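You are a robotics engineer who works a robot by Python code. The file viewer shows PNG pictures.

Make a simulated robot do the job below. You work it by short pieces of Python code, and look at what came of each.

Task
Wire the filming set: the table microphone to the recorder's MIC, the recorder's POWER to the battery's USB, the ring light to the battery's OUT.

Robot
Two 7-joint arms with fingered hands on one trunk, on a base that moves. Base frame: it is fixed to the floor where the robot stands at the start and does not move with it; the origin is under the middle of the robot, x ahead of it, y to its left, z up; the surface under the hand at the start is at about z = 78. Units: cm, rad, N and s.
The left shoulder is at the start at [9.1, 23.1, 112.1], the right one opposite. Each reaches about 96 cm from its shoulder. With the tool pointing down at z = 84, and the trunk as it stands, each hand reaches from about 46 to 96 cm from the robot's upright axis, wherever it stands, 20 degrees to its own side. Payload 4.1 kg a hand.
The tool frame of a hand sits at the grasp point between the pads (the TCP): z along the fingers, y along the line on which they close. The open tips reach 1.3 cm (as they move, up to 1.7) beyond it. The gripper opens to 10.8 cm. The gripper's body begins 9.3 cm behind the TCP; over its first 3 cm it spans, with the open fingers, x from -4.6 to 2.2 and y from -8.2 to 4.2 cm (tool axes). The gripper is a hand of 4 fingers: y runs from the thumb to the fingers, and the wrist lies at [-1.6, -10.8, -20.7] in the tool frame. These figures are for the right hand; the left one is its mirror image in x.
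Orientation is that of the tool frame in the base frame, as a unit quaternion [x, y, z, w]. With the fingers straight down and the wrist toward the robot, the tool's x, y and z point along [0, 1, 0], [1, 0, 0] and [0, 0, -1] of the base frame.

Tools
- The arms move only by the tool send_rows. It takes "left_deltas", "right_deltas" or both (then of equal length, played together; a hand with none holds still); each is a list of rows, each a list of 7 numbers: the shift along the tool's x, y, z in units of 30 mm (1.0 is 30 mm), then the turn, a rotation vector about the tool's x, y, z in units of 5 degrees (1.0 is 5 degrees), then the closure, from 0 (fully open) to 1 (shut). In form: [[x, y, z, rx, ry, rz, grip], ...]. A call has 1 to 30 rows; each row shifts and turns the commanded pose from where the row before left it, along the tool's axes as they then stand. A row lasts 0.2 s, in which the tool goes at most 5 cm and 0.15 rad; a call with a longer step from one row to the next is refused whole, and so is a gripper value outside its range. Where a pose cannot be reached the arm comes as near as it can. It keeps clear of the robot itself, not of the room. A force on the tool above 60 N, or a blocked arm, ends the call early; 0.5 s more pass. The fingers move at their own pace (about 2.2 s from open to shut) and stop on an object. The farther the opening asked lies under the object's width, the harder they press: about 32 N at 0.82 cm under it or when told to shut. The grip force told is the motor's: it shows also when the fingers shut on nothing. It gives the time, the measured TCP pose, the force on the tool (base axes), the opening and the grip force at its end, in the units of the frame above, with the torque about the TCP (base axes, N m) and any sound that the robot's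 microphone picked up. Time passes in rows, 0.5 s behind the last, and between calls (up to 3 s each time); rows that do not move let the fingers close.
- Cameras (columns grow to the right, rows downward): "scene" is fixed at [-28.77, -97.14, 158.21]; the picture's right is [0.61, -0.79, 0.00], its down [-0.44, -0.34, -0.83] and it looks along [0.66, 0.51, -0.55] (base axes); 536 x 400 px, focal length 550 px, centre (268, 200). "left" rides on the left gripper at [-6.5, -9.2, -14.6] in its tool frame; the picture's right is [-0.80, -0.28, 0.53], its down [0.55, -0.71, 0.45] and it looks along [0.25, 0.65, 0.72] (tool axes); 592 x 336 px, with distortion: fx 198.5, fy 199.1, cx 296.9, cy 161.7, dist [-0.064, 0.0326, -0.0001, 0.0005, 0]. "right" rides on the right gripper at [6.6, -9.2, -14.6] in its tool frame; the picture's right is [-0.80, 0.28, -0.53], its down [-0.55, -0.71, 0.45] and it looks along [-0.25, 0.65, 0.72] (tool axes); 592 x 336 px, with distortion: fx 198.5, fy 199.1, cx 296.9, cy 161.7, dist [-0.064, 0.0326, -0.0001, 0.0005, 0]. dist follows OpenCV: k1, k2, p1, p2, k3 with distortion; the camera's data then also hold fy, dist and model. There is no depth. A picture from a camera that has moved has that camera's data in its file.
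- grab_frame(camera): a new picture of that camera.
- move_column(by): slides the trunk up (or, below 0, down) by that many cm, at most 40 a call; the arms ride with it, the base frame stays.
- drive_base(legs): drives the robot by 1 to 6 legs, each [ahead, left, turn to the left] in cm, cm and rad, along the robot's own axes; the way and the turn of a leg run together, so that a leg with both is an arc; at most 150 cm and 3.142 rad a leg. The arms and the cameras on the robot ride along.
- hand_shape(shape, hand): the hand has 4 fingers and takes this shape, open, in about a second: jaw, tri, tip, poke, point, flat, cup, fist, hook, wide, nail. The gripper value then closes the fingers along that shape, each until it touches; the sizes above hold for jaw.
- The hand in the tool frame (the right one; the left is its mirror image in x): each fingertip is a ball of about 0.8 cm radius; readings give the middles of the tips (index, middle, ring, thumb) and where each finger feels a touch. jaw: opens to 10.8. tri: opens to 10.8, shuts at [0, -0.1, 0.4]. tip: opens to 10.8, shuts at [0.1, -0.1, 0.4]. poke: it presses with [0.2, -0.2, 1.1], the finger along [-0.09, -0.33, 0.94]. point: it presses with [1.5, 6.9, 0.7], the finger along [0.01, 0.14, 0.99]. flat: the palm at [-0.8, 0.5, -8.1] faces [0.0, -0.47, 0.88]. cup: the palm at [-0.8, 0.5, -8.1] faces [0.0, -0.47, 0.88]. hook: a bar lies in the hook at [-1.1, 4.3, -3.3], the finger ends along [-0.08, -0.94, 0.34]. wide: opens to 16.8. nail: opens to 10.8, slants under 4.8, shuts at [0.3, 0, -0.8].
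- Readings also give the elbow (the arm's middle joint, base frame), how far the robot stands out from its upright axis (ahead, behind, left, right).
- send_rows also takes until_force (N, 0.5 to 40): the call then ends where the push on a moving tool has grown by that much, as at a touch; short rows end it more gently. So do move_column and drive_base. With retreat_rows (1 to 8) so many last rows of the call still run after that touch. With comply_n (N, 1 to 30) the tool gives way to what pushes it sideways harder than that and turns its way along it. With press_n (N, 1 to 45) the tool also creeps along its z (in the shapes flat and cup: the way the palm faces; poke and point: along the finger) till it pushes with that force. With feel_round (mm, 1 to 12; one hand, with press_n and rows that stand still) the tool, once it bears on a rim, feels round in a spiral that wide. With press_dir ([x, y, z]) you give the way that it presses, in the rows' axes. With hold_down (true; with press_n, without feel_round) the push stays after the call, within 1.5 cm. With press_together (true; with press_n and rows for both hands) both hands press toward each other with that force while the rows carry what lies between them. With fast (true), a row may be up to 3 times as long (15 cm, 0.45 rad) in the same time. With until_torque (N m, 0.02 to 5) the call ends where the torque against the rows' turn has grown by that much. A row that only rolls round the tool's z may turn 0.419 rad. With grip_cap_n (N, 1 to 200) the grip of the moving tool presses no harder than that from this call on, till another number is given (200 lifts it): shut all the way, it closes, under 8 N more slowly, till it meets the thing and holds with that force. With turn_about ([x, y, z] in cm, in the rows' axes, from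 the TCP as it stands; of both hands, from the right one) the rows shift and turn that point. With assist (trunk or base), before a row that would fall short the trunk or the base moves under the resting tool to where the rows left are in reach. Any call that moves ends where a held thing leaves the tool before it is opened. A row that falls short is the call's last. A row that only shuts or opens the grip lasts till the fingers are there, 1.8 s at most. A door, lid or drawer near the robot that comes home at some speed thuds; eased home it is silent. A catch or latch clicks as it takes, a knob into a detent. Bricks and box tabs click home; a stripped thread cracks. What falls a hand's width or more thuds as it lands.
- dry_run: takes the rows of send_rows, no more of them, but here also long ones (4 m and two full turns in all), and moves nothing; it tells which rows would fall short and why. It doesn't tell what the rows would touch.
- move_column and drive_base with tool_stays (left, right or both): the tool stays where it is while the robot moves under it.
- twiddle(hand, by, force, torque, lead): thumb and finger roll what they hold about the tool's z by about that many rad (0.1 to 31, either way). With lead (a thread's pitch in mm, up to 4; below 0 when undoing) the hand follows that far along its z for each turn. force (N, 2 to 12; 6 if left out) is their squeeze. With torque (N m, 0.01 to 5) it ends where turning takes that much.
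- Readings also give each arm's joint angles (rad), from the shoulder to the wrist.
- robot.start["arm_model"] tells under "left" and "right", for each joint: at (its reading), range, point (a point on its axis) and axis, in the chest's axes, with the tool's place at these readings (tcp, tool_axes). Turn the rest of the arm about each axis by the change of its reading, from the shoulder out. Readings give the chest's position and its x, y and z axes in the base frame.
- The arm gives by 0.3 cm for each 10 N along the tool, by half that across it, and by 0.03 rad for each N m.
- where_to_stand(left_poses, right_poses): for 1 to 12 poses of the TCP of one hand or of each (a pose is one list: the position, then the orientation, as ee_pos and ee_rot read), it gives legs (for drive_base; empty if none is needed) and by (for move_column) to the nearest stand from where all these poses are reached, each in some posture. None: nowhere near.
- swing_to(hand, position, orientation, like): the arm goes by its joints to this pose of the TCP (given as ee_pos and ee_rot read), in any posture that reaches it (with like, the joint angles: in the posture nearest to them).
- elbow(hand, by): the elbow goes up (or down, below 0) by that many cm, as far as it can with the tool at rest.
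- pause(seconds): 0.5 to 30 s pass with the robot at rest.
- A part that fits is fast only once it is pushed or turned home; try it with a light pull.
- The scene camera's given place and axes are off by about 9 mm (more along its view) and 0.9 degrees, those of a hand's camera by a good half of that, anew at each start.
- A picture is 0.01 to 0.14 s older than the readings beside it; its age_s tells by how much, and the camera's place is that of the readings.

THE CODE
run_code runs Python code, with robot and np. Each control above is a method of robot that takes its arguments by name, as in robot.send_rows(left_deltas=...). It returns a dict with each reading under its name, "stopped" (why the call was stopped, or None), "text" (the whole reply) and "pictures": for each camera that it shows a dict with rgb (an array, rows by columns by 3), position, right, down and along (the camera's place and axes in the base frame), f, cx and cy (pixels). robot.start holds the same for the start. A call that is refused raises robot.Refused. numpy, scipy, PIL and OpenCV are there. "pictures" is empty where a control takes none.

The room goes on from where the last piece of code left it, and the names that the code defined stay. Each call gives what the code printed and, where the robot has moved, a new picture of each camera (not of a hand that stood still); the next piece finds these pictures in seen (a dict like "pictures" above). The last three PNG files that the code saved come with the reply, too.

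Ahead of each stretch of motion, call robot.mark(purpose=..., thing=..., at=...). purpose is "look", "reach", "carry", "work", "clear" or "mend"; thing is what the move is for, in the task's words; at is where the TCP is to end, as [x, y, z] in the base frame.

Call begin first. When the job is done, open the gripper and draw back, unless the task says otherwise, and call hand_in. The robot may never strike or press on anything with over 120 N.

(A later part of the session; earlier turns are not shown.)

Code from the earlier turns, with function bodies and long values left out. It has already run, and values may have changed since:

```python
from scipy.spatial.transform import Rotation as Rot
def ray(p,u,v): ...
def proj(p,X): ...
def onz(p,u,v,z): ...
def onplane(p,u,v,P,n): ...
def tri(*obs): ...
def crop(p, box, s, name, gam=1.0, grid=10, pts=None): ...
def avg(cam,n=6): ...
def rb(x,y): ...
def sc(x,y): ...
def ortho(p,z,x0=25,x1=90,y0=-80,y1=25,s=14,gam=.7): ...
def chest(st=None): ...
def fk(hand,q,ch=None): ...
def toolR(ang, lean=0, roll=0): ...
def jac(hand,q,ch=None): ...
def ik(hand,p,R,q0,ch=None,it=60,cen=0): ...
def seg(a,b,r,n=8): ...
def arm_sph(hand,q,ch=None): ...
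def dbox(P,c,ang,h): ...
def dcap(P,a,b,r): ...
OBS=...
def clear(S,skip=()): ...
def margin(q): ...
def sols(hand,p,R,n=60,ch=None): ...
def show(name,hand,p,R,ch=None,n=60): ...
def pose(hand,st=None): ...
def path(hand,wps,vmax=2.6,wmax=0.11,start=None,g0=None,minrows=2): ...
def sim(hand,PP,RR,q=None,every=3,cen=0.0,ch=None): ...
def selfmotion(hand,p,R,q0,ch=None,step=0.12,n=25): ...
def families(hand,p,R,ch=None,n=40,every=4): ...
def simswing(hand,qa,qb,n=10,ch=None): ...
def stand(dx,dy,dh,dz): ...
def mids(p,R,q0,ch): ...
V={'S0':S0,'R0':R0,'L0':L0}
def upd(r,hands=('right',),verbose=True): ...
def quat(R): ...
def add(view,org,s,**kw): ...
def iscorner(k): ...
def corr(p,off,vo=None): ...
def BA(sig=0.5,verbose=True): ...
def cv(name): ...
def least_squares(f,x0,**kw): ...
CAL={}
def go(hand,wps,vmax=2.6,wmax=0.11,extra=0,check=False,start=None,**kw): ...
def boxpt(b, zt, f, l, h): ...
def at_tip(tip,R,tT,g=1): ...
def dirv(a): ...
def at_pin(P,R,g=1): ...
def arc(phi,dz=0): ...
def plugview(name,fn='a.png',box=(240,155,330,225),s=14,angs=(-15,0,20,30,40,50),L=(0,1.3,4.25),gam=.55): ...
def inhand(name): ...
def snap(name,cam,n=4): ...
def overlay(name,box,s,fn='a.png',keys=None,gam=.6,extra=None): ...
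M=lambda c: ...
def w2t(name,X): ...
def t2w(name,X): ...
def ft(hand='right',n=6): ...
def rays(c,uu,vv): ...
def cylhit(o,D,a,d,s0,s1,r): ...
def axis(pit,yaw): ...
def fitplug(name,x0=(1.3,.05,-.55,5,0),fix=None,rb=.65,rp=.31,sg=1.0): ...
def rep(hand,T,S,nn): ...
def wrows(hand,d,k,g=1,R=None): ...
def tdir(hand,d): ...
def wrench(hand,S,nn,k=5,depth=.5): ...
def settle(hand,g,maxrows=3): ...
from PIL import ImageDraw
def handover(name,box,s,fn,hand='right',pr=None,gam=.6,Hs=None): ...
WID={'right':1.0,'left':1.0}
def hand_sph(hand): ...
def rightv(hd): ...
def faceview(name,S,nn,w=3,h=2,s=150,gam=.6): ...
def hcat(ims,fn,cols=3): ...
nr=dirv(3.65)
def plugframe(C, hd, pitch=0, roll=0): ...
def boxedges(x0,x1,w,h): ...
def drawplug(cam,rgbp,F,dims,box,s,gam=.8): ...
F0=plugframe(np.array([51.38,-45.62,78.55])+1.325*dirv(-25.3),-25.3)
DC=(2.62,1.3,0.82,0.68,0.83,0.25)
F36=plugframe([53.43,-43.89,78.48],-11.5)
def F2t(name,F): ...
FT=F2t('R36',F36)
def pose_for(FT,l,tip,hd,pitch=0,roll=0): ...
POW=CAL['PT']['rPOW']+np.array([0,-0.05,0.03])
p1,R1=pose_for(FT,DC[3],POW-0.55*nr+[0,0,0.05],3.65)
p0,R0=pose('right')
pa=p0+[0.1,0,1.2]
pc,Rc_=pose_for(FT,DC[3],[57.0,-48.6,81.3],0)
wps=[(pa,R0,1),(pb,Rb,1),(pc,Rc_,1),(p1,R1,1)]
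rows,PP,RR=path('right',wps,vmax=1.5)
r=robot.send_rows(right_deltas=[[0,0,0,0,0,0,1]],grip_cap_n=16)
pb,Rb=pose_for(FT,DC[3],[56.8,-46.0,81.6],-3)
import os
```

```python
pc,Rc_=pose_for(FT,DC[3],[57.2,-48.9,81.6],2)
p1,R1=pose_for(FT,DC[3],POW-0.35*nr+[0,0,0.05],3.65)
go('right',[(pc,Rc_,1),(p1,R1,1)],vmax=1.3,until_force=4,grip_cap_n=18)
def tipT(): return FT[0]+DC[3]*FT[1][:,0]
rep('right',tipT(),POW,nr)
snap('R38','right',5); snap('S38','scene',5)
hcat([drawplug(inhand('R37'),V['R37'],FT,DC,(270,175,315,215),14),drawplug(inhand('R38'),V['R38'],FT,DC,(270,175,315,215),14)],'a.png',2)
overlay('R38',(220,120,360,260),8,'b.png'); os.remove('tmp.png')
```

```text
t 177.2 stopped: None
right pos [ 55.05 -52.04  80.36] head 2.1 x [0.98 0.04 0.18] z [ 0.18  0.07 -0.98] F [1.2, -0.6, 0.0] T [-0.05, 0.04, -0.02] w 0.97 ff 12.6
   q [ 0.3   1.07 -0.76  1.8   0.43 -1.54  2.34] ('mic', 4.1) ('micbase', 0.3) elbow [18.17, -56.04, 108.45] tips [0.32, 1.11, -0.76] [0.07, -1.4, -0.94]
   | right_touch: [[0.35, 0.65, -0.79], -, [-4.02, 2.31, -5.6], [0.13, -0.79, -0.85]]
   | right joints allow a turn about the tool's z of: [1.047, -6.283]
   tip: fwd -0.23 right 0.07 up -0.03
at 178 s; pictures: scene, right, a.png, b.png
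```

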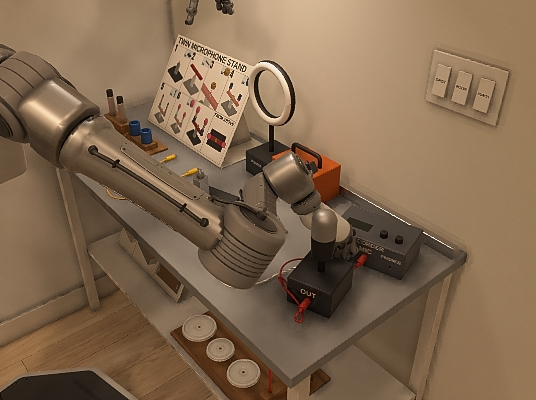

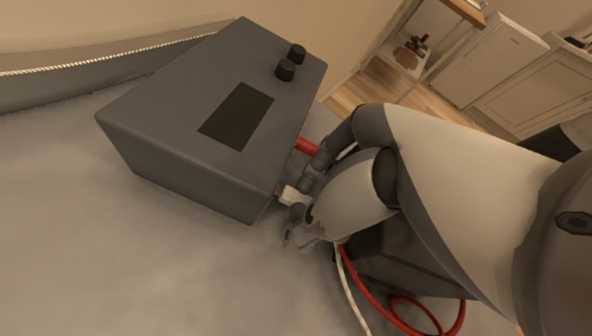

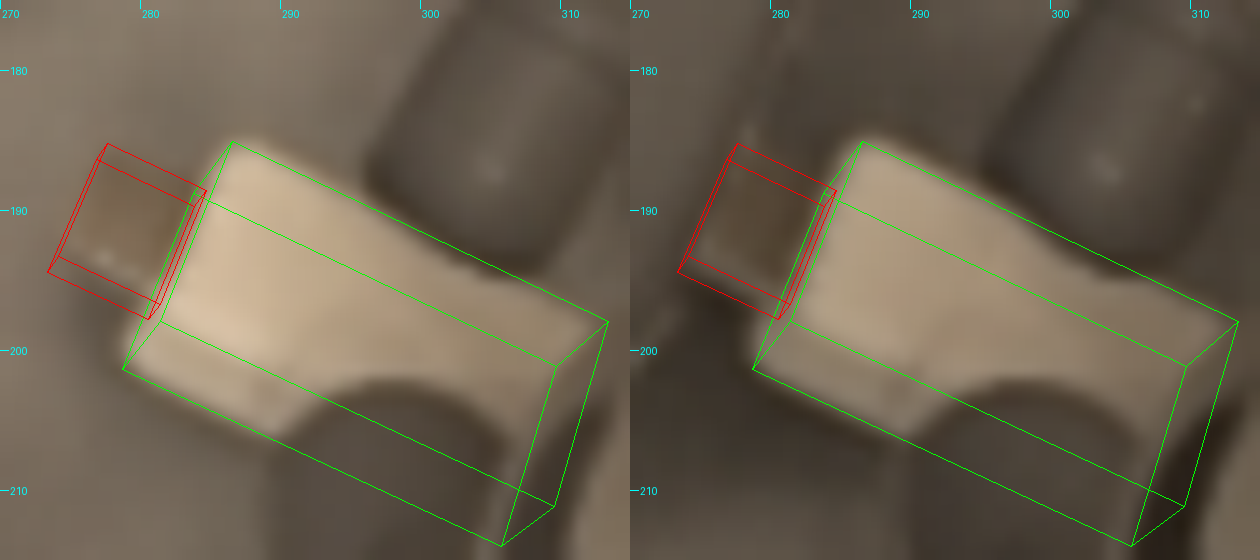

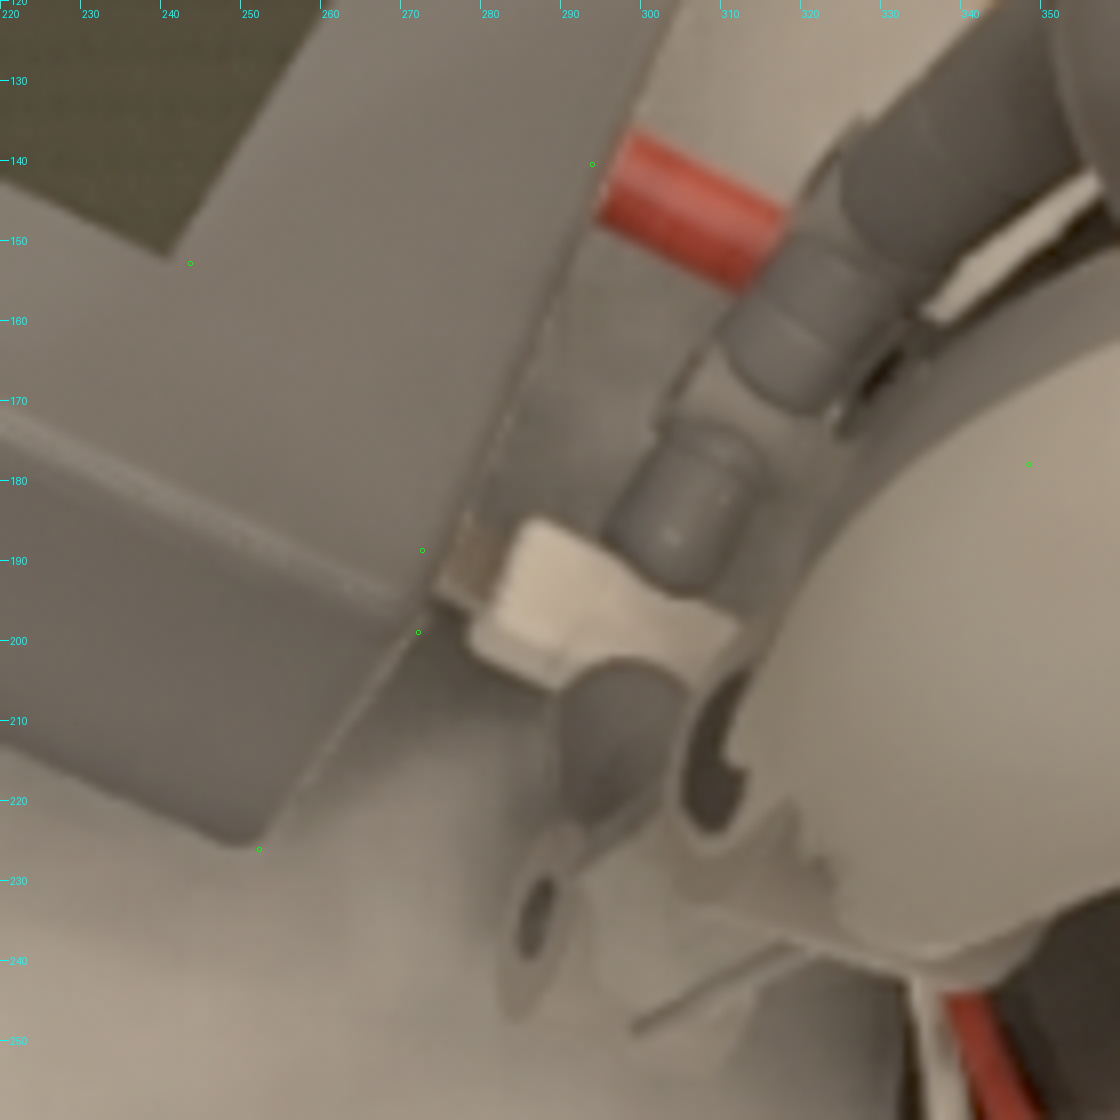

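```python
overlay('R38',(80,90,290,240),6,'a.png'); overlay('R38',(185,5,345,165),7,'b.png')
ks=[k for k in CAL['PT'] if k[0] in 'rd' and not k.startswith('red')]
for k in ks: print(k,CAL['PT'][k],proj(cv('R38'),CAL['PT'][k][None])[0].round(1))
```

```text
dsp1 [ 60.58 -50.55  85.57] [243.8 153. ]
dsp2 [ 60.98 -56.43  85.62] [277.2  99.2]
dsp3 [ 63.94 -56.26  85.59] [243.5  81.7]
dsp4 [ 63.54 -50.35  85.55] [199.6 131.5]
rBBL [ 68.27 -48.18  78.45] [135.9 172.7]
rBBR [ 69.4  -65.74  78.45] [236.7  70.9]
rBTL [ 68.27 -48.18  85.36] [ 96.3 115.3]
rBTR [ 69.4  -65.74  85.36] [244.2  16.7]
rFBL [ 57.67 -48.86  78.45] [252.5 226.2]
rFBR [ 58.8  -66.42  78.45] [306.2 107.7]
rFTL [ 57.67 -48.86  85.36] [272.4 199.1]
rFTR [ 58.8  -66.42  85.36] [329.8  64.7]
rMIC [ 58.11 -57.63  81.01] [294.1 140.6]
rPHO [ 58.5  -63.65  81.05] [309.3 106.4]
rPOW [ 57.73 -51.72  80.93] [272.8 188.8]
at 178 s; pictures: a.png, b.png
```

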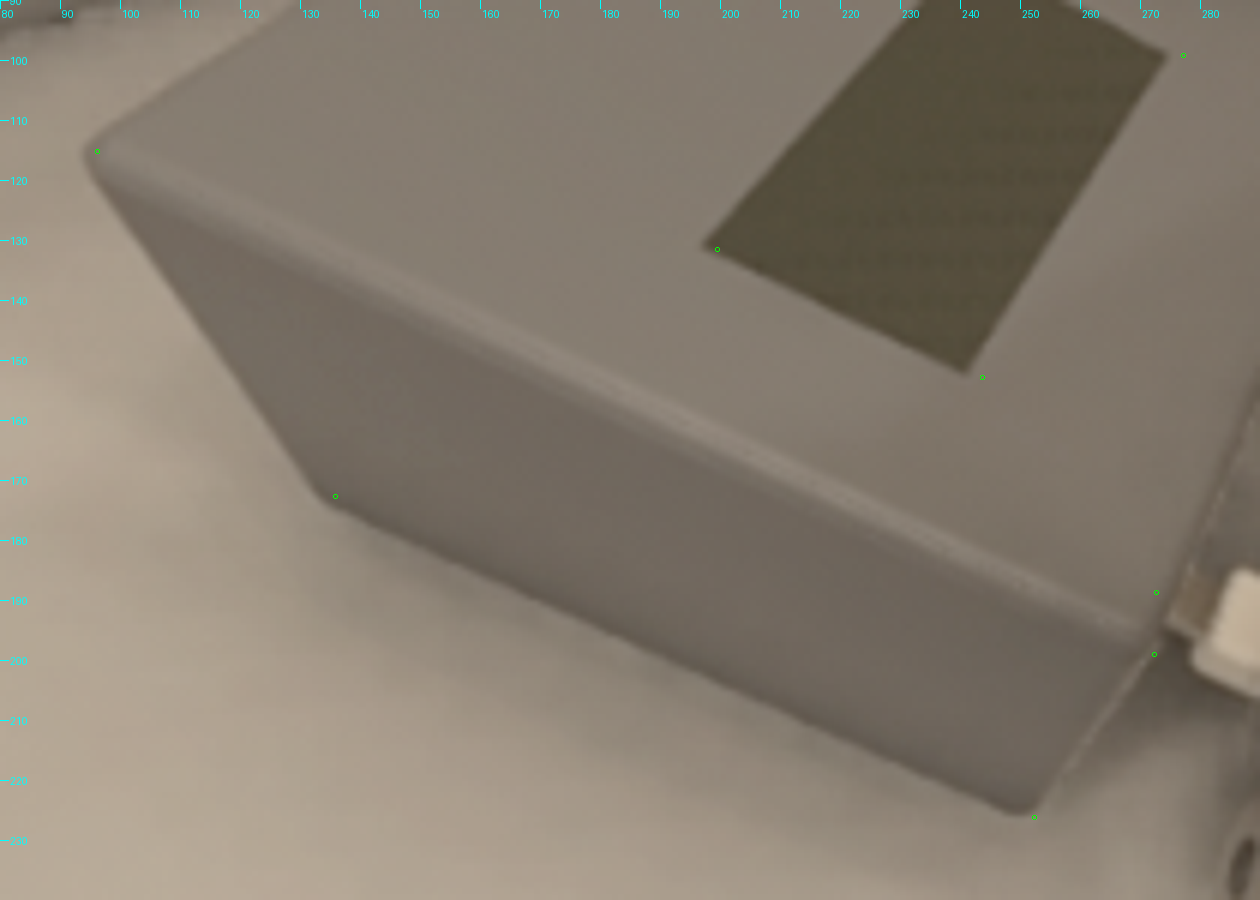

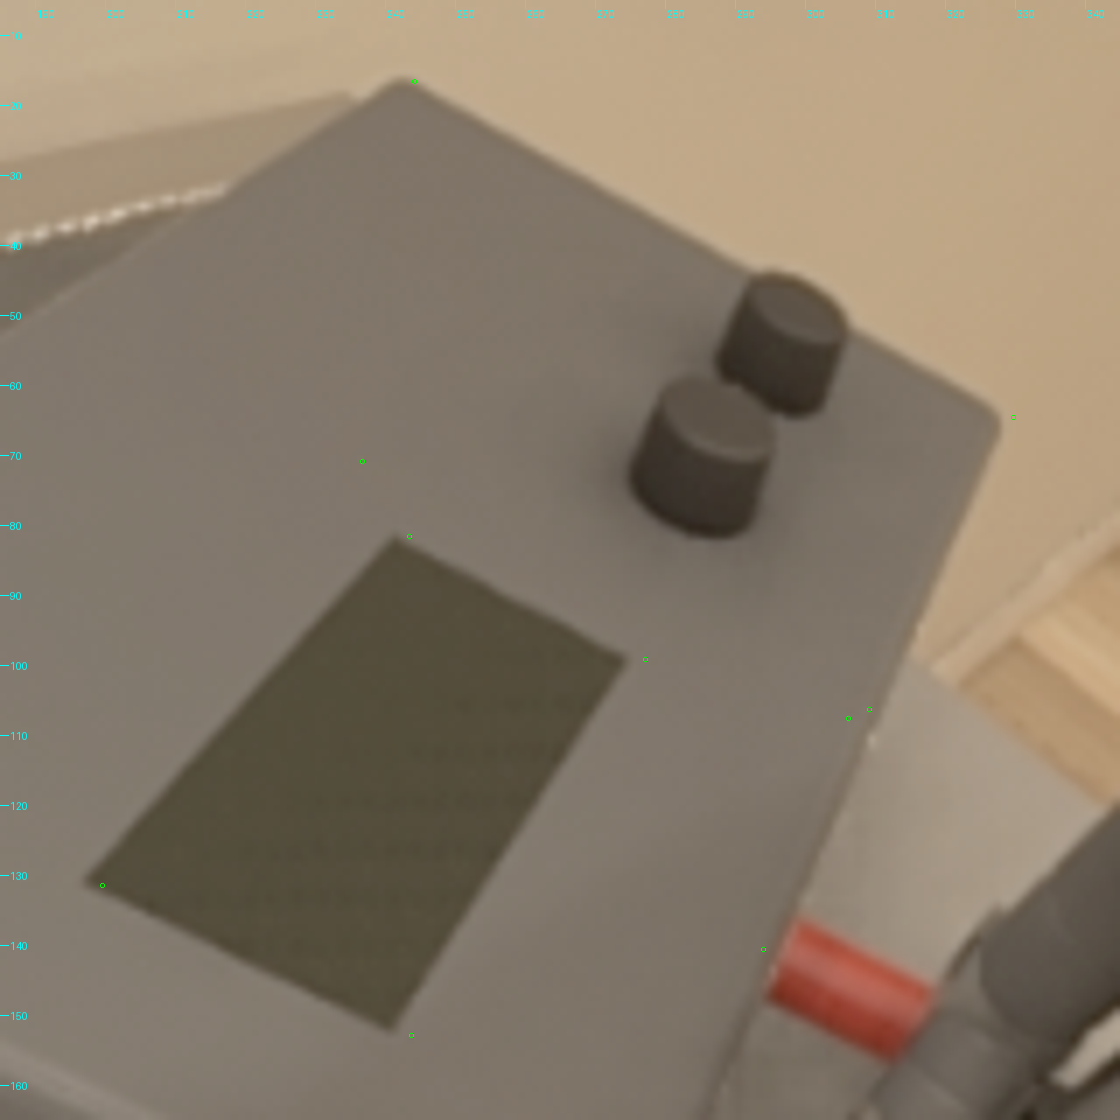

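```python
from scipy.optimize import least_squares
def fitview(name,obs,sp=0.2,sr=0.004,spx=0.4):
    c=cv(name); X=np.array([CAL['PT'][k] for k in obs]); U=np.array(list(obs.values())); o=c['position']
    def T(x,X): return (X-o)@Rot.from_rotvec(x[3:]).as_matrix().T+o+x[:3]
    s=least_squares(lambda x:np.r_[(proj(c,T(x,X))-U).ravel()/spx,x[:3]/sp,x[3:]/sr],np.zeros(6))
    print('fit',s.x[:3],np.degrees(s.x[3:]),'res',(proj(c,T(s.x,X))-U).round(1).tolist()); return lambda X:T(s.x,np.array(X))
Tf=fitview('R38',dict(dsp1=(240.9,152.5),dsp2=(274.6,99.2),dsp3=(241.4,81.5),dsp4=(196.6,130.9)))
print(Tf(CAL['PT']['rPOW']),CAL['PT']['rPOW'],POW)
print(proj(cv('R38'),Tf([CAL['PT']['rMIC'],CAL['PT']['rMIC']-2*nr])))
POWe=Tf(POW); rep('right',tipT(),POWe,nr)
p,R=pose('right'); Rw=R@FT[1]; print('plug ypr',Rot.from_matrix(Rw).as_euler('ZYX',degrees=True))
```

```text
fit [ 0.17  0.02 -0.07] [ 0.08 -0.07 -0.04] res [[-0.1, -0.0], [0.2, -0.2], [-0.2, 0.0], [0.1, 0.1]]
[ 57.92 -51.69  80.85] [ 57.73 -51.72  80.93] [ 57.73 -51.77  80.96]
[[292.13 140.46]
 [309.26 149.28]]
   tip: fwd -0.42 right 0.10 up 0.05
plug ypr [3.38 0.43 0.22]
at 178 s; pictures: none, as the robot has not moved
```

```python
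robot.mark(purpose='work',thing="USB-C plug into the recorder's POWER",at=[56.1,-51.95,80.36])
r=robot.send_rows(right_deltas=wrows('right',0.3*nr+[0,0.03,0],3)+[[0,0,0,0,0,0,1]]*6,press_n=2.5,press_dir=tdir('right',nr)); upd(r)
rep('right',tipT(),POWe,nr)
snap('R39','right',5)
hcat([drawplug(inhand('R38'),V['R38'],FT,DC,(265,170,315,215),12),drawplug(inhand('R39'),V['R39'],FT,DC,(265,170,315,215),12)],'a.png',2); os.remove('tmp.png')
```

```text
t 179.8 stopped: None
right pos [ 55.49 -51.81  80.47] head 2.1 x [0.98 0.04 0.18] z [ 0.18  0.07 -0.98] F [-2.2, -0.2, -0.4] T [-0.04, 0.0, 0.01] w 0.96 ff 8.3
   q [ 0.31  1.06 -0.76  1.79  0.43 -1.54  2.33] ('mic', 4.3) ('micbase', 0.6) elbow [18.7, -55.57, 108.44] tips [0.32, 1.11, -0.76] [0.07, -1.4, -0.94]
   | left_mean force: [0.16, 0.02, 0.07]
   | right_mean force: [-2.41, -0.09, 0.17]
   | right_touch: [[0.4, 0.54, -0.76], -, -, [0.07, -0.8, -0.9]]
   | right joints allow a turn about the tool's z of: [1.047, -6.283]
   tip: fwd 0.04 right -0.10 up 0.16
at 180 s; pictures: scene, right, a.png
```

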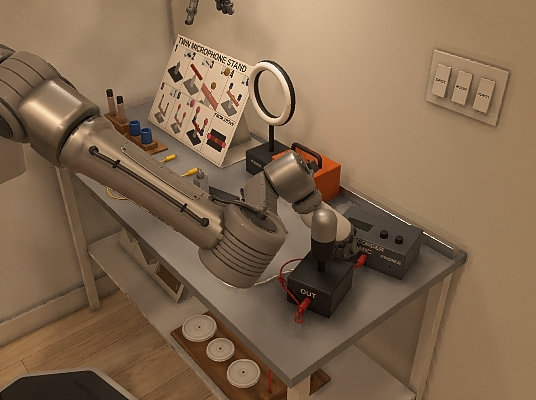

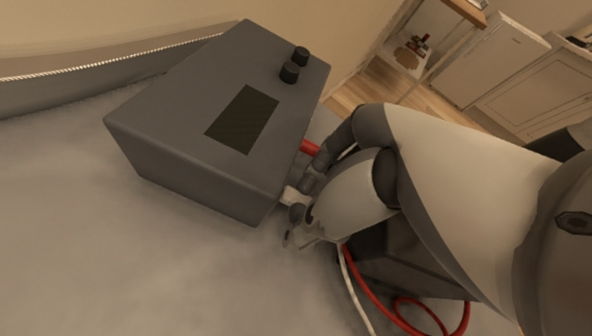

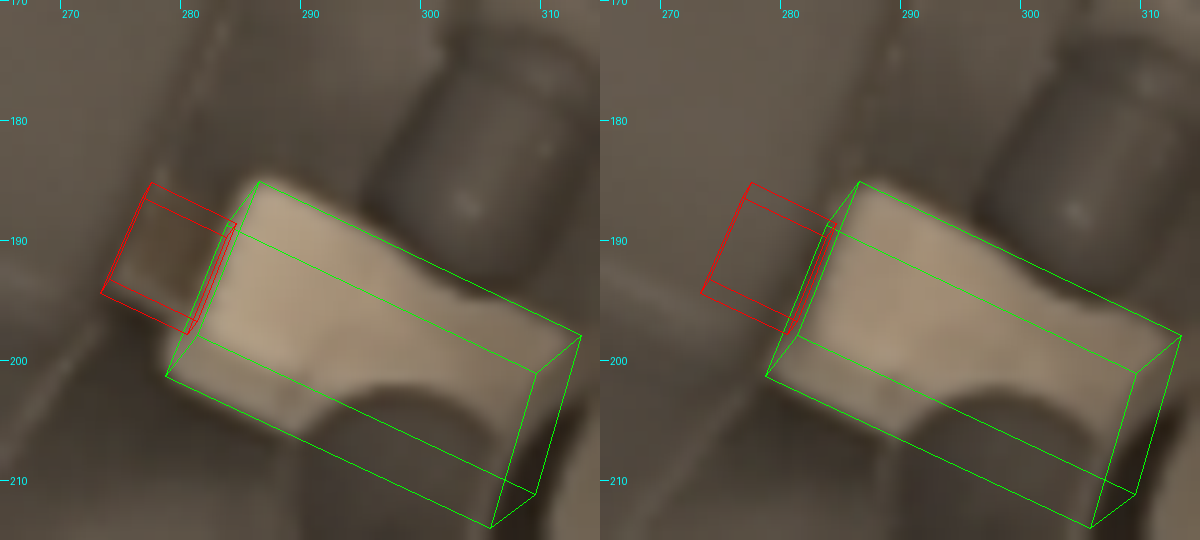

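```python
from scipy.ndimage import map_coordinates
def quad(name,U0,sign=1,w=5):
    g=V[name]['rgb'].astype(float)[...,2]; U=np.array(U0,float)
    for it,ww in enumerate((w,2.5)):
        Ls=[]; cen=U.mean(0)
        for i in range(4):
            a,b=U[i],U[(i+1)%4]; t=(b-a)/np.linalg.norm(b-a); nn=np.array([-t[1],t[0]]); nn*=np.sign(nn@((a+b)/2-cen)); P=[]
            for s in np.linspace(.2,.8,14):
                o=a+s*(b-a); d=np.linspace(-ww,ww,41); q=o+d[:,None]*nn-.5; v=map_coordinates(g,[q[:,1],q[:,0]],order=3); gr=np.maximum(sign*np.gradient(v),0)**3
                P.append(o+nn*(d@gr/gr.sum()))
            P=np.array(P); m=P.mean(0); n2=np.linalg.svd(P-m)[2][1]; Ls.append(np.r_[n2,-n2@m])
        U=np.array([(lambda x:x[:2]/x[2])(np.cross(Ls[i-1],Ls[i])) for i in range(4)])
    return U
DK=['dsp1','dsp2','dsp3','dsp4']
def recfit(name,shift=(0.17,0.02,-0.05)):
    U=quad(name,proj(cv(name),np.array([CAL['PT'][k] for k in DK])+shift)); return fitview(name,dict(zip(DK,U)))
for k in ['R33','R34','R37','R38','R39','R12','R13','R15','R18','R19','R20']:
    try:
        Tf=recfit(k,(0.1,0,0)); 
        if k in('R38','R39'):
            d=t2w(k,tipT())-Tf(POW); print(k,'tip fwd %.2f right %.2f up %.2f'%(d@nr,d@rightv(3.65),d[2]))
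        else: print(k,Tf(POW)-POW)
    except Exception as e: print(k,e)
```

```text
fit [-0.1  -0.06 -0.08] [ 0.07  0.02 -0.1 ] res [[0.0, 0.1], [-0.0, -0.3], [-0.0, 0.0], [0.0, 0.1]]
R33 [-0.13 -0.04 -0.1 ]
fit [ 0.05  0.1  -0.05] [ 0.08 -0.07  0.03] res [[-0.1, -0.1], [0.0, -0.3], [0.1, 0.1], [-0.0, 0.2]]
R34 [ 0.07  0.12 -0.07]
fit [ 0.02 -0.02 -0.08] [ 0.08 -0.03 -0.02] res [[-0.0, -0.0], [0.0, -0.2], [0.0, 0.0], [-0.0, 0.2]]
R37 [ 0.02  0.   -0.1 ]
fit [ 0.17  0.03 -0.05] [ 0.07 -0.05 -0.01] res [[0.0, -0.1], [-0.0, -0.1], [0.1, -0.1], [0.0, 0.2]]
R38 tip fwd -0.43 right 0.00 up 0.06
fit [ 0.06  0.08 -0.08] [ 0.07 -0.02 -0.02] res [[-0.0, 0.0], [0.0, -0.1], [-0.1, 0.0], [0.1, 0.0]]
R39 tip fwd 0.01 right -0.00 up 0.07
fit [0.01 0.01 0.01] [ 0.02 -0.03 -0.08] res [[0.0, -0.1], [0.0, -0.1], [-0.1, -0.0], [0.0, 0.1]]
R12 [0.   0.02 0.  ]
fit [-0.01 -0.   -0.01] [-0.03 -0.03  0.01] res [[0.1, -0.1], [0.2, 0.1], [-0.1, 0.0], [-0.1, -0.0]]
R13 [-0.01 -0.01 -0.01]
fit [ 0.02 -0.01 -0.05] [-0.02 -0.01 -0.09] res [[0.2, -0.0], [0.1, 0.1], [-0.2, -0.0], [-0.1, -0.0]]
R15 [ 0.02 -0.01 -0.05]
fit [ 0.01 -0.   -0.04] [-0.01  0.01 -0.09] res [[0.1, 0.0], [0.0, 0.1], [-0.1, -0.1], [-0.0, -0.0]]
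R18 [ 0.   -0.   -0.04]
fit [ 0.11 -0.06  0.05] [-0.02 -0.03 -0.12] res [[0.1, -0.0], [-0.0, -0.0], [-0.1, -0.0], [0.0, 0.1]]
R19 [ 0.11 -0.05  0.05]
fit [ 0.07  0.01 -0.07] [ 0.01 -0.01 -0.06] res [[0.1, -0.1], [-0.0, 0.1], [-0.0, -0.1], [-0.0, 0.1]]
R20 [ 0.07  0.02 -0.08]
at 180 s; pictures: none, as the robot has not moved
```

```python
def tipstat(name,cam='right'):
    snap(name,cam,4); Tf=recfit(name,(0.1,0,0)); d=t2w(name,tipT())-Tf(POW); print(name,'tip fwd %.2f right %.2f up %.2f'%(d@nr,d@rightv(3.65),d[2]))
r=robot.send_rows(right_deltas=wrows('right',0.04*rightv(3.65)+[0,0,-0.18],6)+[[0,0,0,0,0,0,1]]*3,press_n=2.5,press_dir=tdir('right',nr)); upd(r)
rep('right',tipT(),POWe,nr); tipstat('R40')
hcat([drawplug(inhand('R39'),V['R39'],FT,DC,(265,170,315,215),12),drawplug(inhand('R40'),V['R40'],FT,DC,(265,170,315,215),12)],'a.png',2); os.remove('tmp.png')
```

```text
t 182.1 stopped: None
right pos [ 55.57 -51.93  80.34] head 2.1 x [0.98 0.04 0.18] z [ 0.18  0.08 -0.98] F [-2.2, 0.0, -0.2] T [0.04, -0.02, 0.05] w 0.96 ff 8.2
   q [ 0.31  1.06 -0.76  1.79  0.42 -1.53  2.33] ('mic', 4.5) ('micbase', 0.7) elbow [18.53, -55.5, 108.1] tips [0.32, 1.11, -0.76] [0.07, -1.4, -0.94]
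   | left_mean force: [0.03, -0.07, -0.22]
   | right_mean force: [-2.39, -0.54, 0.34]
   | right_touch: [[0.25, 0.59, -0.81], -, -, [0.11, -0.77, -0.88]]
   | right joints allow a turn about the tool's z of: [1.047, -6.283]
   tip: fwd 0.11 right 0.02 up 0.03
fit [ 0.13 -0.03 -0.07] [ 0.03 -0.05  0.01] res [[0.0, -0.0], [0.1, -0.1], [0.0, 0.1], [-0.1, 0.1]]
R40 tip fwd 0.02 right 0.01 up -0.12
at 182 s; pictures: scene, a.png
```

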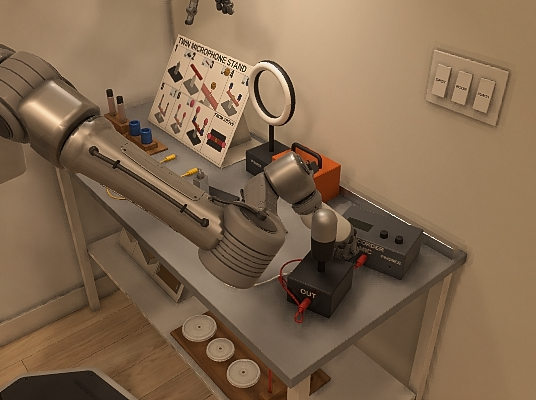

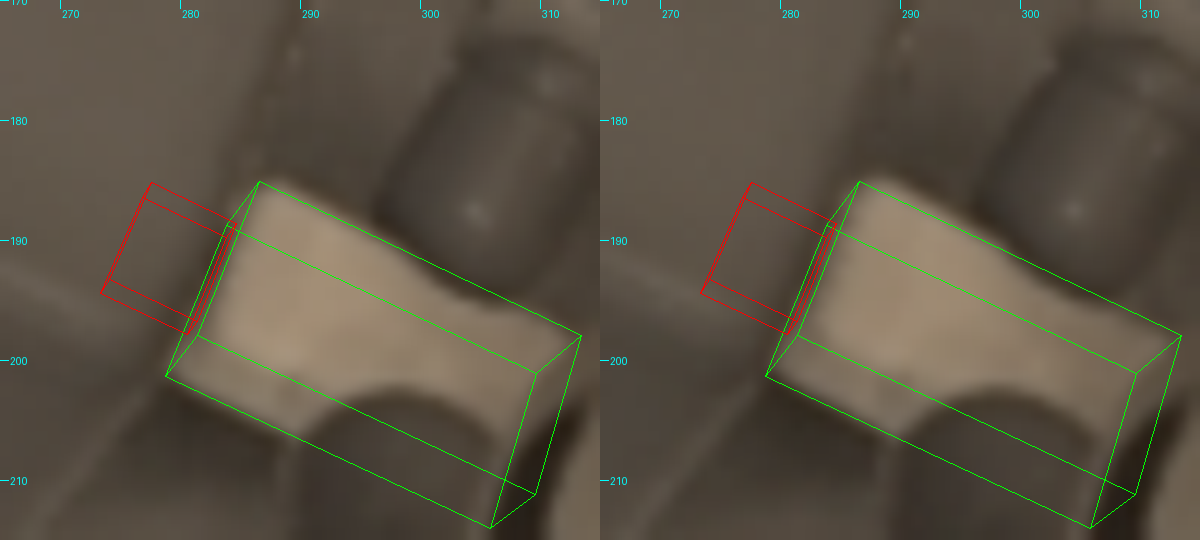

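```python
MICc=CAL['PT']['rMIC']; mid=(MICc+CAL['PT']['rPOW'])/2
hcat([faceview(k,MICc,nr,7.5,3.3,85,gam=.55) for k in ['R32','R29']],'a.png',1)
# red plug silhouettes in R38, as lines
def cyl_lines(name,S,nn,rad,s0,s1):
    c=cv(name); v=S-c['position']; b=np.cross(nn,v); b/=np.linalg.norm(b)
    return [proj(c,np.array([S-s0*nn+k*rad*b,S-s1*nn+k*rad*b])) for k in(-1,0,1)]
ims=[]
for k in('R38','R40'):
    Tf=recfit(k,(0.1,0,0)); box=(285,125,330,165); s=14
    im=crop(V[k],box,s,'b.png',.7); d=ImageDraw.Draw(im)
    for L in cyl_lines(k,Tf(MICc),nr,0.6,0,2.5): d.line([tuple(x) for x in (L-box[:2])*s],fill=(0,255,0))
    ims.append(im)
hcat(ims,'b.png',2)
```

```text
fit [ 0.17  0.03 -0.05] [ 0.07 -0.05 -0.01] res [[0.0, -0.1], [-0.0, -0.1], [0.1, -0.1], [0.0, 0.2]]
fit [ 0.13 -0.03 -0.07] [ 0.03 -0.05  0.01] res [[0.0, -0.0], [0.1, -0.1], [0.0, 0.1], [-0.1, 0.1]]
at 182 s; pictures: a.png, b.png
```

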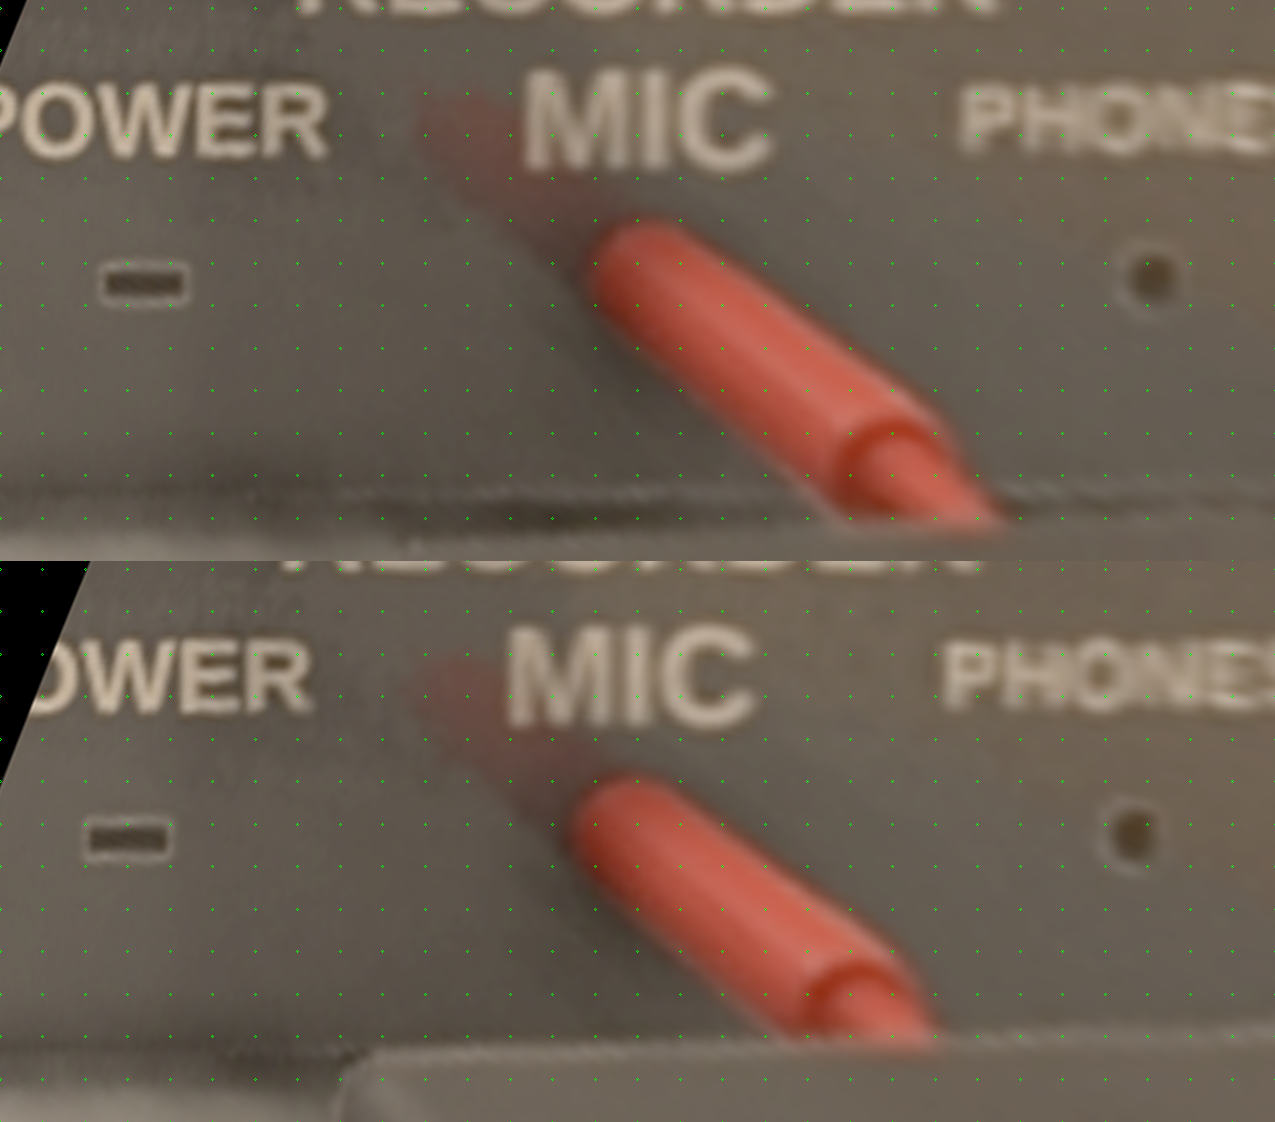

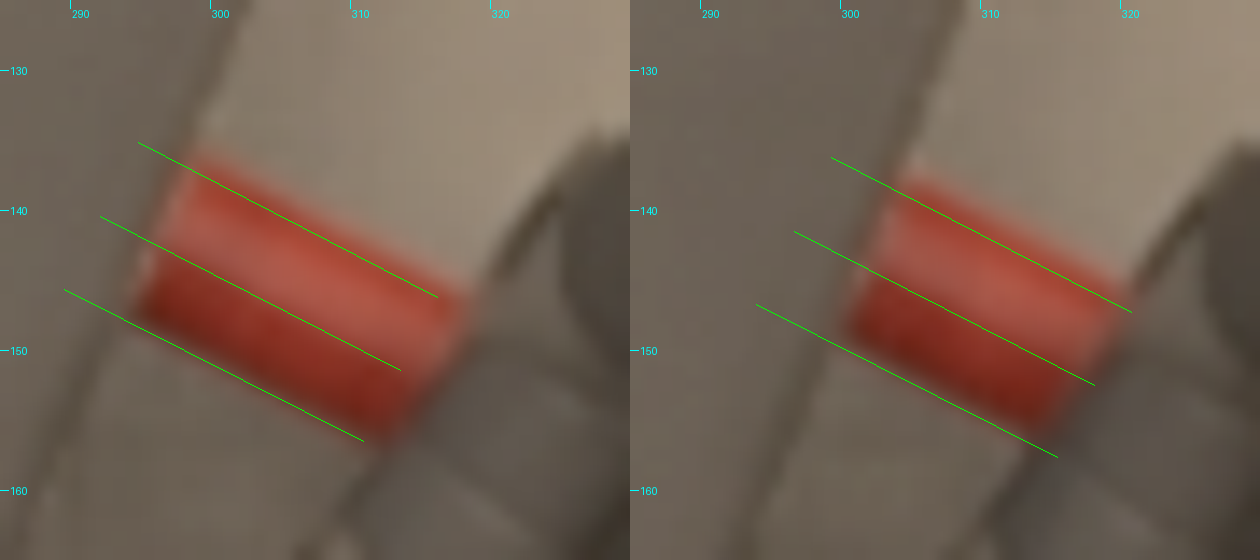

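```python
rr_=rightv(3.65); up=np.array([0,0,1.])
r=robot.send_rows(right_deltas=wrows('right',0.15*rr_-0.05*up,4)+wrows('right',0.2*up,6)+[[0,0,0,0,0,0,1]]*2,press_n=2.5,press_dir=tdir('right',nr),grip_cap_n=24); upd(r)
rep('right',tipT(),POWe,nr); tipstat('R41')
def cmp2(a,b,dims=None,box=(265,170,315,215),fn='a.png'):
    dims=dims or DC
    hcat([drawplug(inhand(a),V[a],FT,dims,box,12),drawplug(inhand(b),V[b],FT,dims,box,12)],fn,2); os.remove('tmp.png')
cmp2('R40','R41')
```

```text
t 185.0 stopped: None
right pos [ 55.52 -52.    80.38] head 2.3 x [0.98 0.04 0.18] z [ 0.18  0.07 -0.98] F [-4.3, 1.6, -0.1] T [-0.04, 0.0, 0.03] w 0.88 ff 24.1
   q [ 0.31  1.06 -0.76  1.78  0.43 -1.53  2.33] ('mic', 4.3) ('micbase', 0.7) elbow [18.73, -55.64, 108.47] tips [0.25, 1.08, -0.8] [0.07, -1.4, -0.94]
   | left_mean force: [0.28, 0.04, -0.39]
   | right_mean force: [-2.23, 0.81, -0.98]
   | right_touch: [[0.19, 0.52, -0.57], -, -, [-0.01, -0.84, -0.63]]
   | right joints allow a turn about the tool's z of: [1.047, -6.283]
   tip: fwd 0.06 right 0.08 up 0.07
fit [ 0.15 -0.02 -0.12] [ 0.07 -0.05 -0.02] res [[0.0, -0.0], [0.1, -0.1], [-0.0, -0.0], [-0.0, 0.1]]
R41 tip fwd 0.02 right 0.17 up -0.04
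at 185 s; pictures: scene, a.png
```

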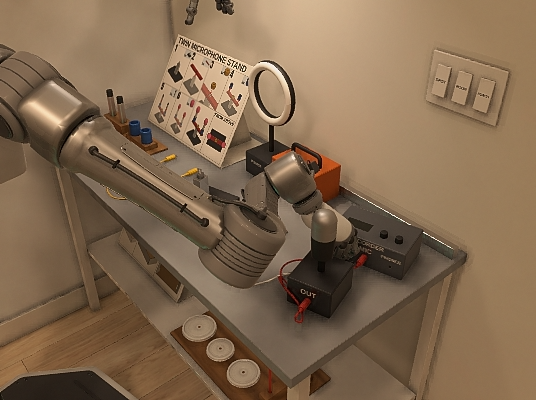

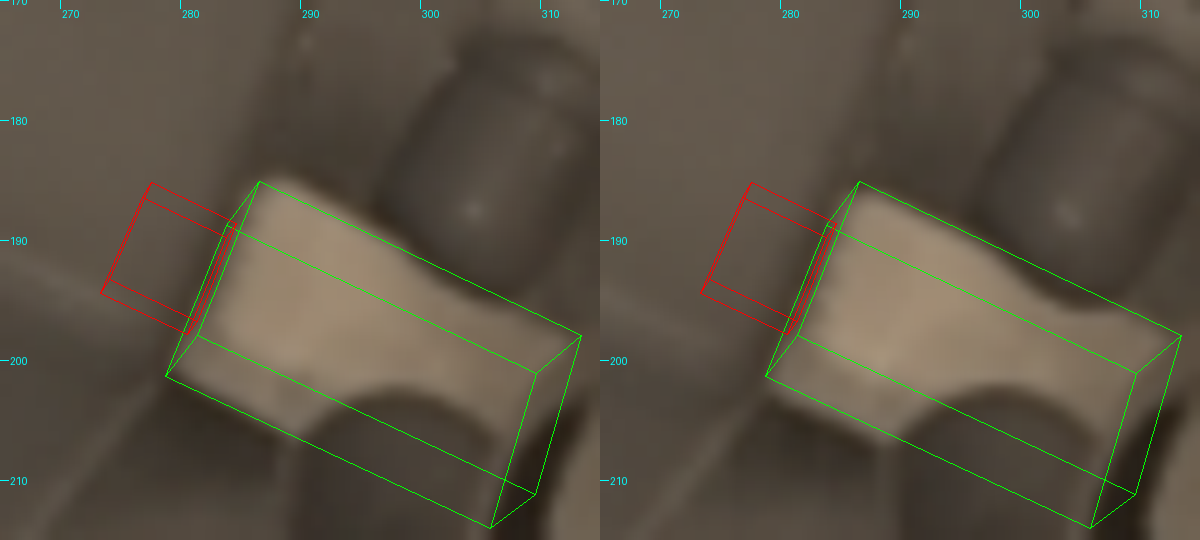

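```python
r=robot.send_rows(right_deltas=wrows('right',-0.12*rr_+0.0*up,3)+[[0,0,0,0,0,0,1]]*6,press_n=7,press_dir=tdir('right',nr)); upd(r)
rep('right',tipT(),POWe,nr); tipstat('R42'); cmp2('R41','R42')
```

```text
t 187.3 stopped: None
right pos [ 55.6  -51.97  80.48] head 2.1 x [0.98 0.04 0.18] z [ 0.18  0.07 -0.98] F [-7.6, 0.0, -0.4] T [0.0, -0.07, 0.02] w 0.88 ff 24.0
   q [ 0.31  1.06 -0.76  1.78  0.43 -1.54  2.33] ('mic', 4.4) ('micbase', 0.8) elbow [18.58, -55.56, 108.23] tips [0.25, 1.08, -0.8] [0.07, -1.4, -0.94]
   | left_mean force: [-0.06, -0.11, -0.01]
   | right_mean force: [-6.2, 0.09, -0.79]
   | right_touch: [[0.1, 0.58, -0.6], -, -, [-0.03, -0.79, -0.73]]
   | right joints allow a turn about the tool's z of: [1.047, -6.283]
   tip: fwd 0.14 right 0.06 up 0.16
fit [0.19 0.06 0.07] [ 0.03 -0.09 -0.14] res [[0.2, -0.1], [-0.1, -0.2], [-0.2, 0.0], [0.1, 0.2]]
R42 tip fwd 0.11 right 0.10 up 0.04
at 187 s; pictures: scene, a.png
```

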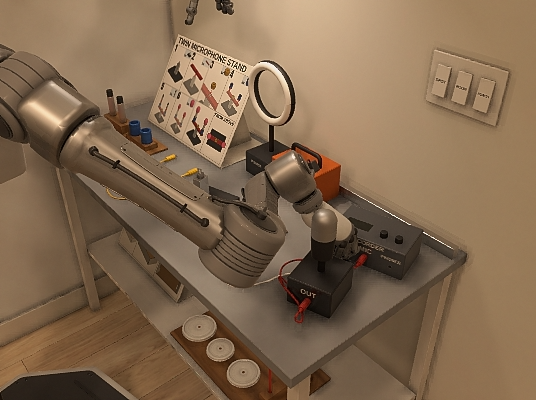

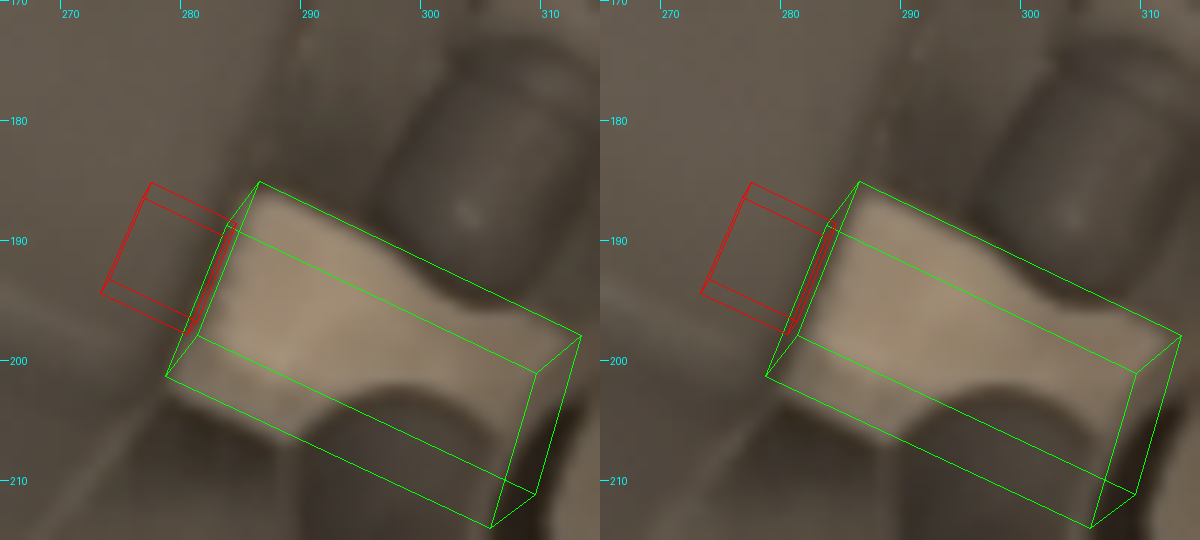

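```python
r=robot.send_rows(right_deltas=[[0,0,0,0,0,0,1]]*3,press_n=12,press_dir=tdir('right',nr),feel_round=4); upd(r)
rep('right',tipT(),POWe,nr); tipstat('R43'); cmp2('R42','R43')
```

```text
t 196.4 stopped: None
right pos [ 60.11 -50.94  80.52] head 4.2 x [0.98 0.07 0.18] z [ 0.17  0.07 -0.98] F [-5.7, 1.0, -0.7] T [0.0, 0.0, 0.05] w 0.87 ff 23.6
   q [ 0.41  0.99 -0.78  1.66  0.43 -1.52  2.24] ('mic', 4.1) ('rec', -3.1) elbow [22.23, -53.51, 107.66] tips [0.25, 1.08, -0.8] [0.07, -1.4, -0.94]
   | left_mean force: [0.03, 0.05, -0.03]
   | right_mean force: [-5.64, 0.73, -0.16]
   | right_touch: [[0.24, 0.57, -0.59], -, -, [0.01, -0.79, -0.7]]
   | right joints allow a turn about the tool's z of: [1.396, -6.283]
   | the right tool went since the first touch: [4.4, 0.98, 0.18]
   tip: fwd 4.70 right -0.77 up 0.20
fit [-0.03 -0.12 -0.42] [ 0.07 -0.16  1.02] res [[-0.4, -1.4], [2.9, 1.6], [-0.4, 0.4], [-1.6, -0.2]]
R43 tip fwd 4.66 right -0.95 up 0.58
at 196 s; pictures: scene, right, a.png
```

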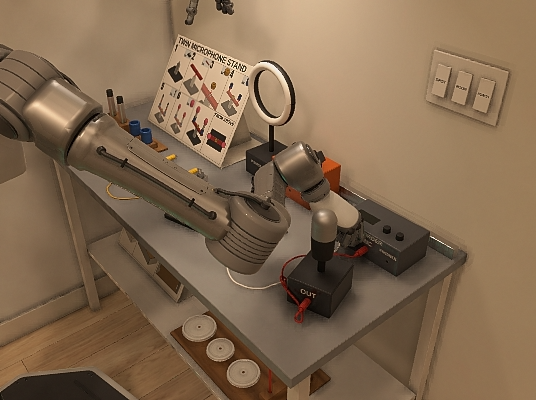

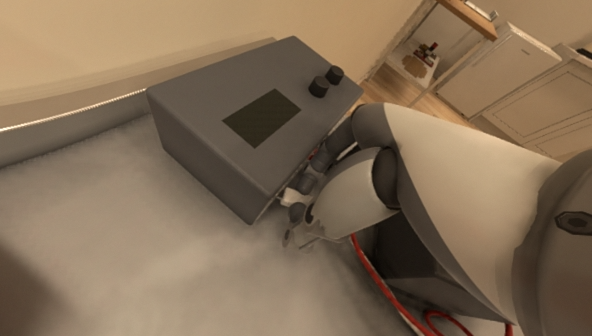

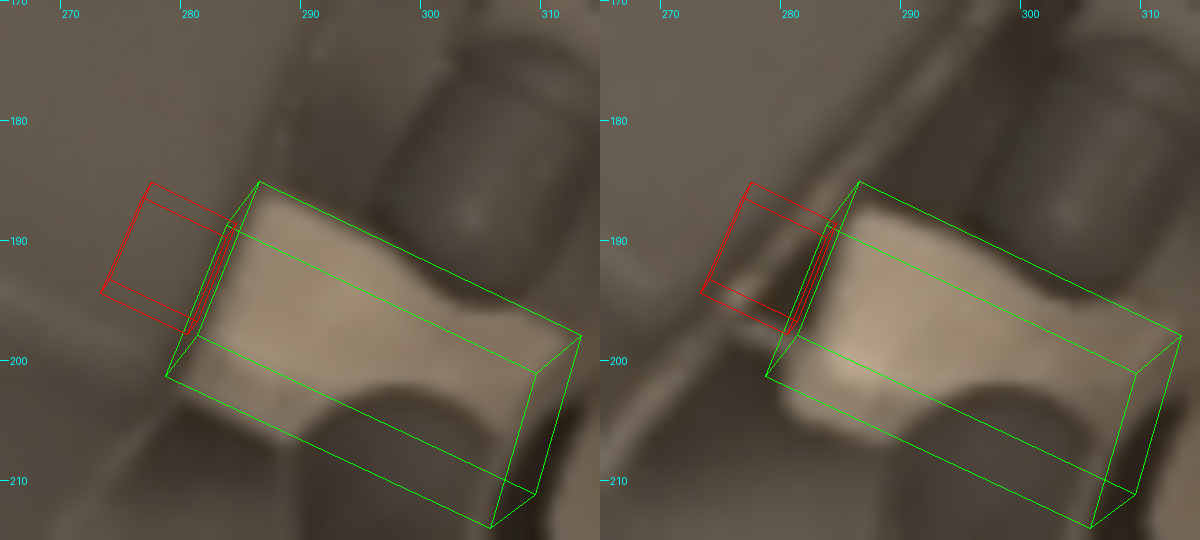

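```python
snap('S43','scene',6)
crop(V['R43'],(130,20,380,240),5,'a.png',.7)
crop(V['S43'],(270,170,480,330),6,'b.png',.7)
wrench('right',pose('right')[0]+pose('right')[1]@tipT(),nr,k=2,depth=0)
```

```text
F [-5.44  0.81  0.05] T(Ncm) [ 0.  -3.   0.5] touch [[[0.14, 0.68, -0.57], None, None, [0.05, -0.75, -0.66]], [[0.21, 0.66, -0.53], None, None, [0.03, -0.85, -0.71]]]
F fwd -5.4 right -1.2 up 0.1 | M about mouth: roll 0.4 tipdown 0.1 ccw -3.0
at 197 s; pictures: scene, a.png, b.png
```

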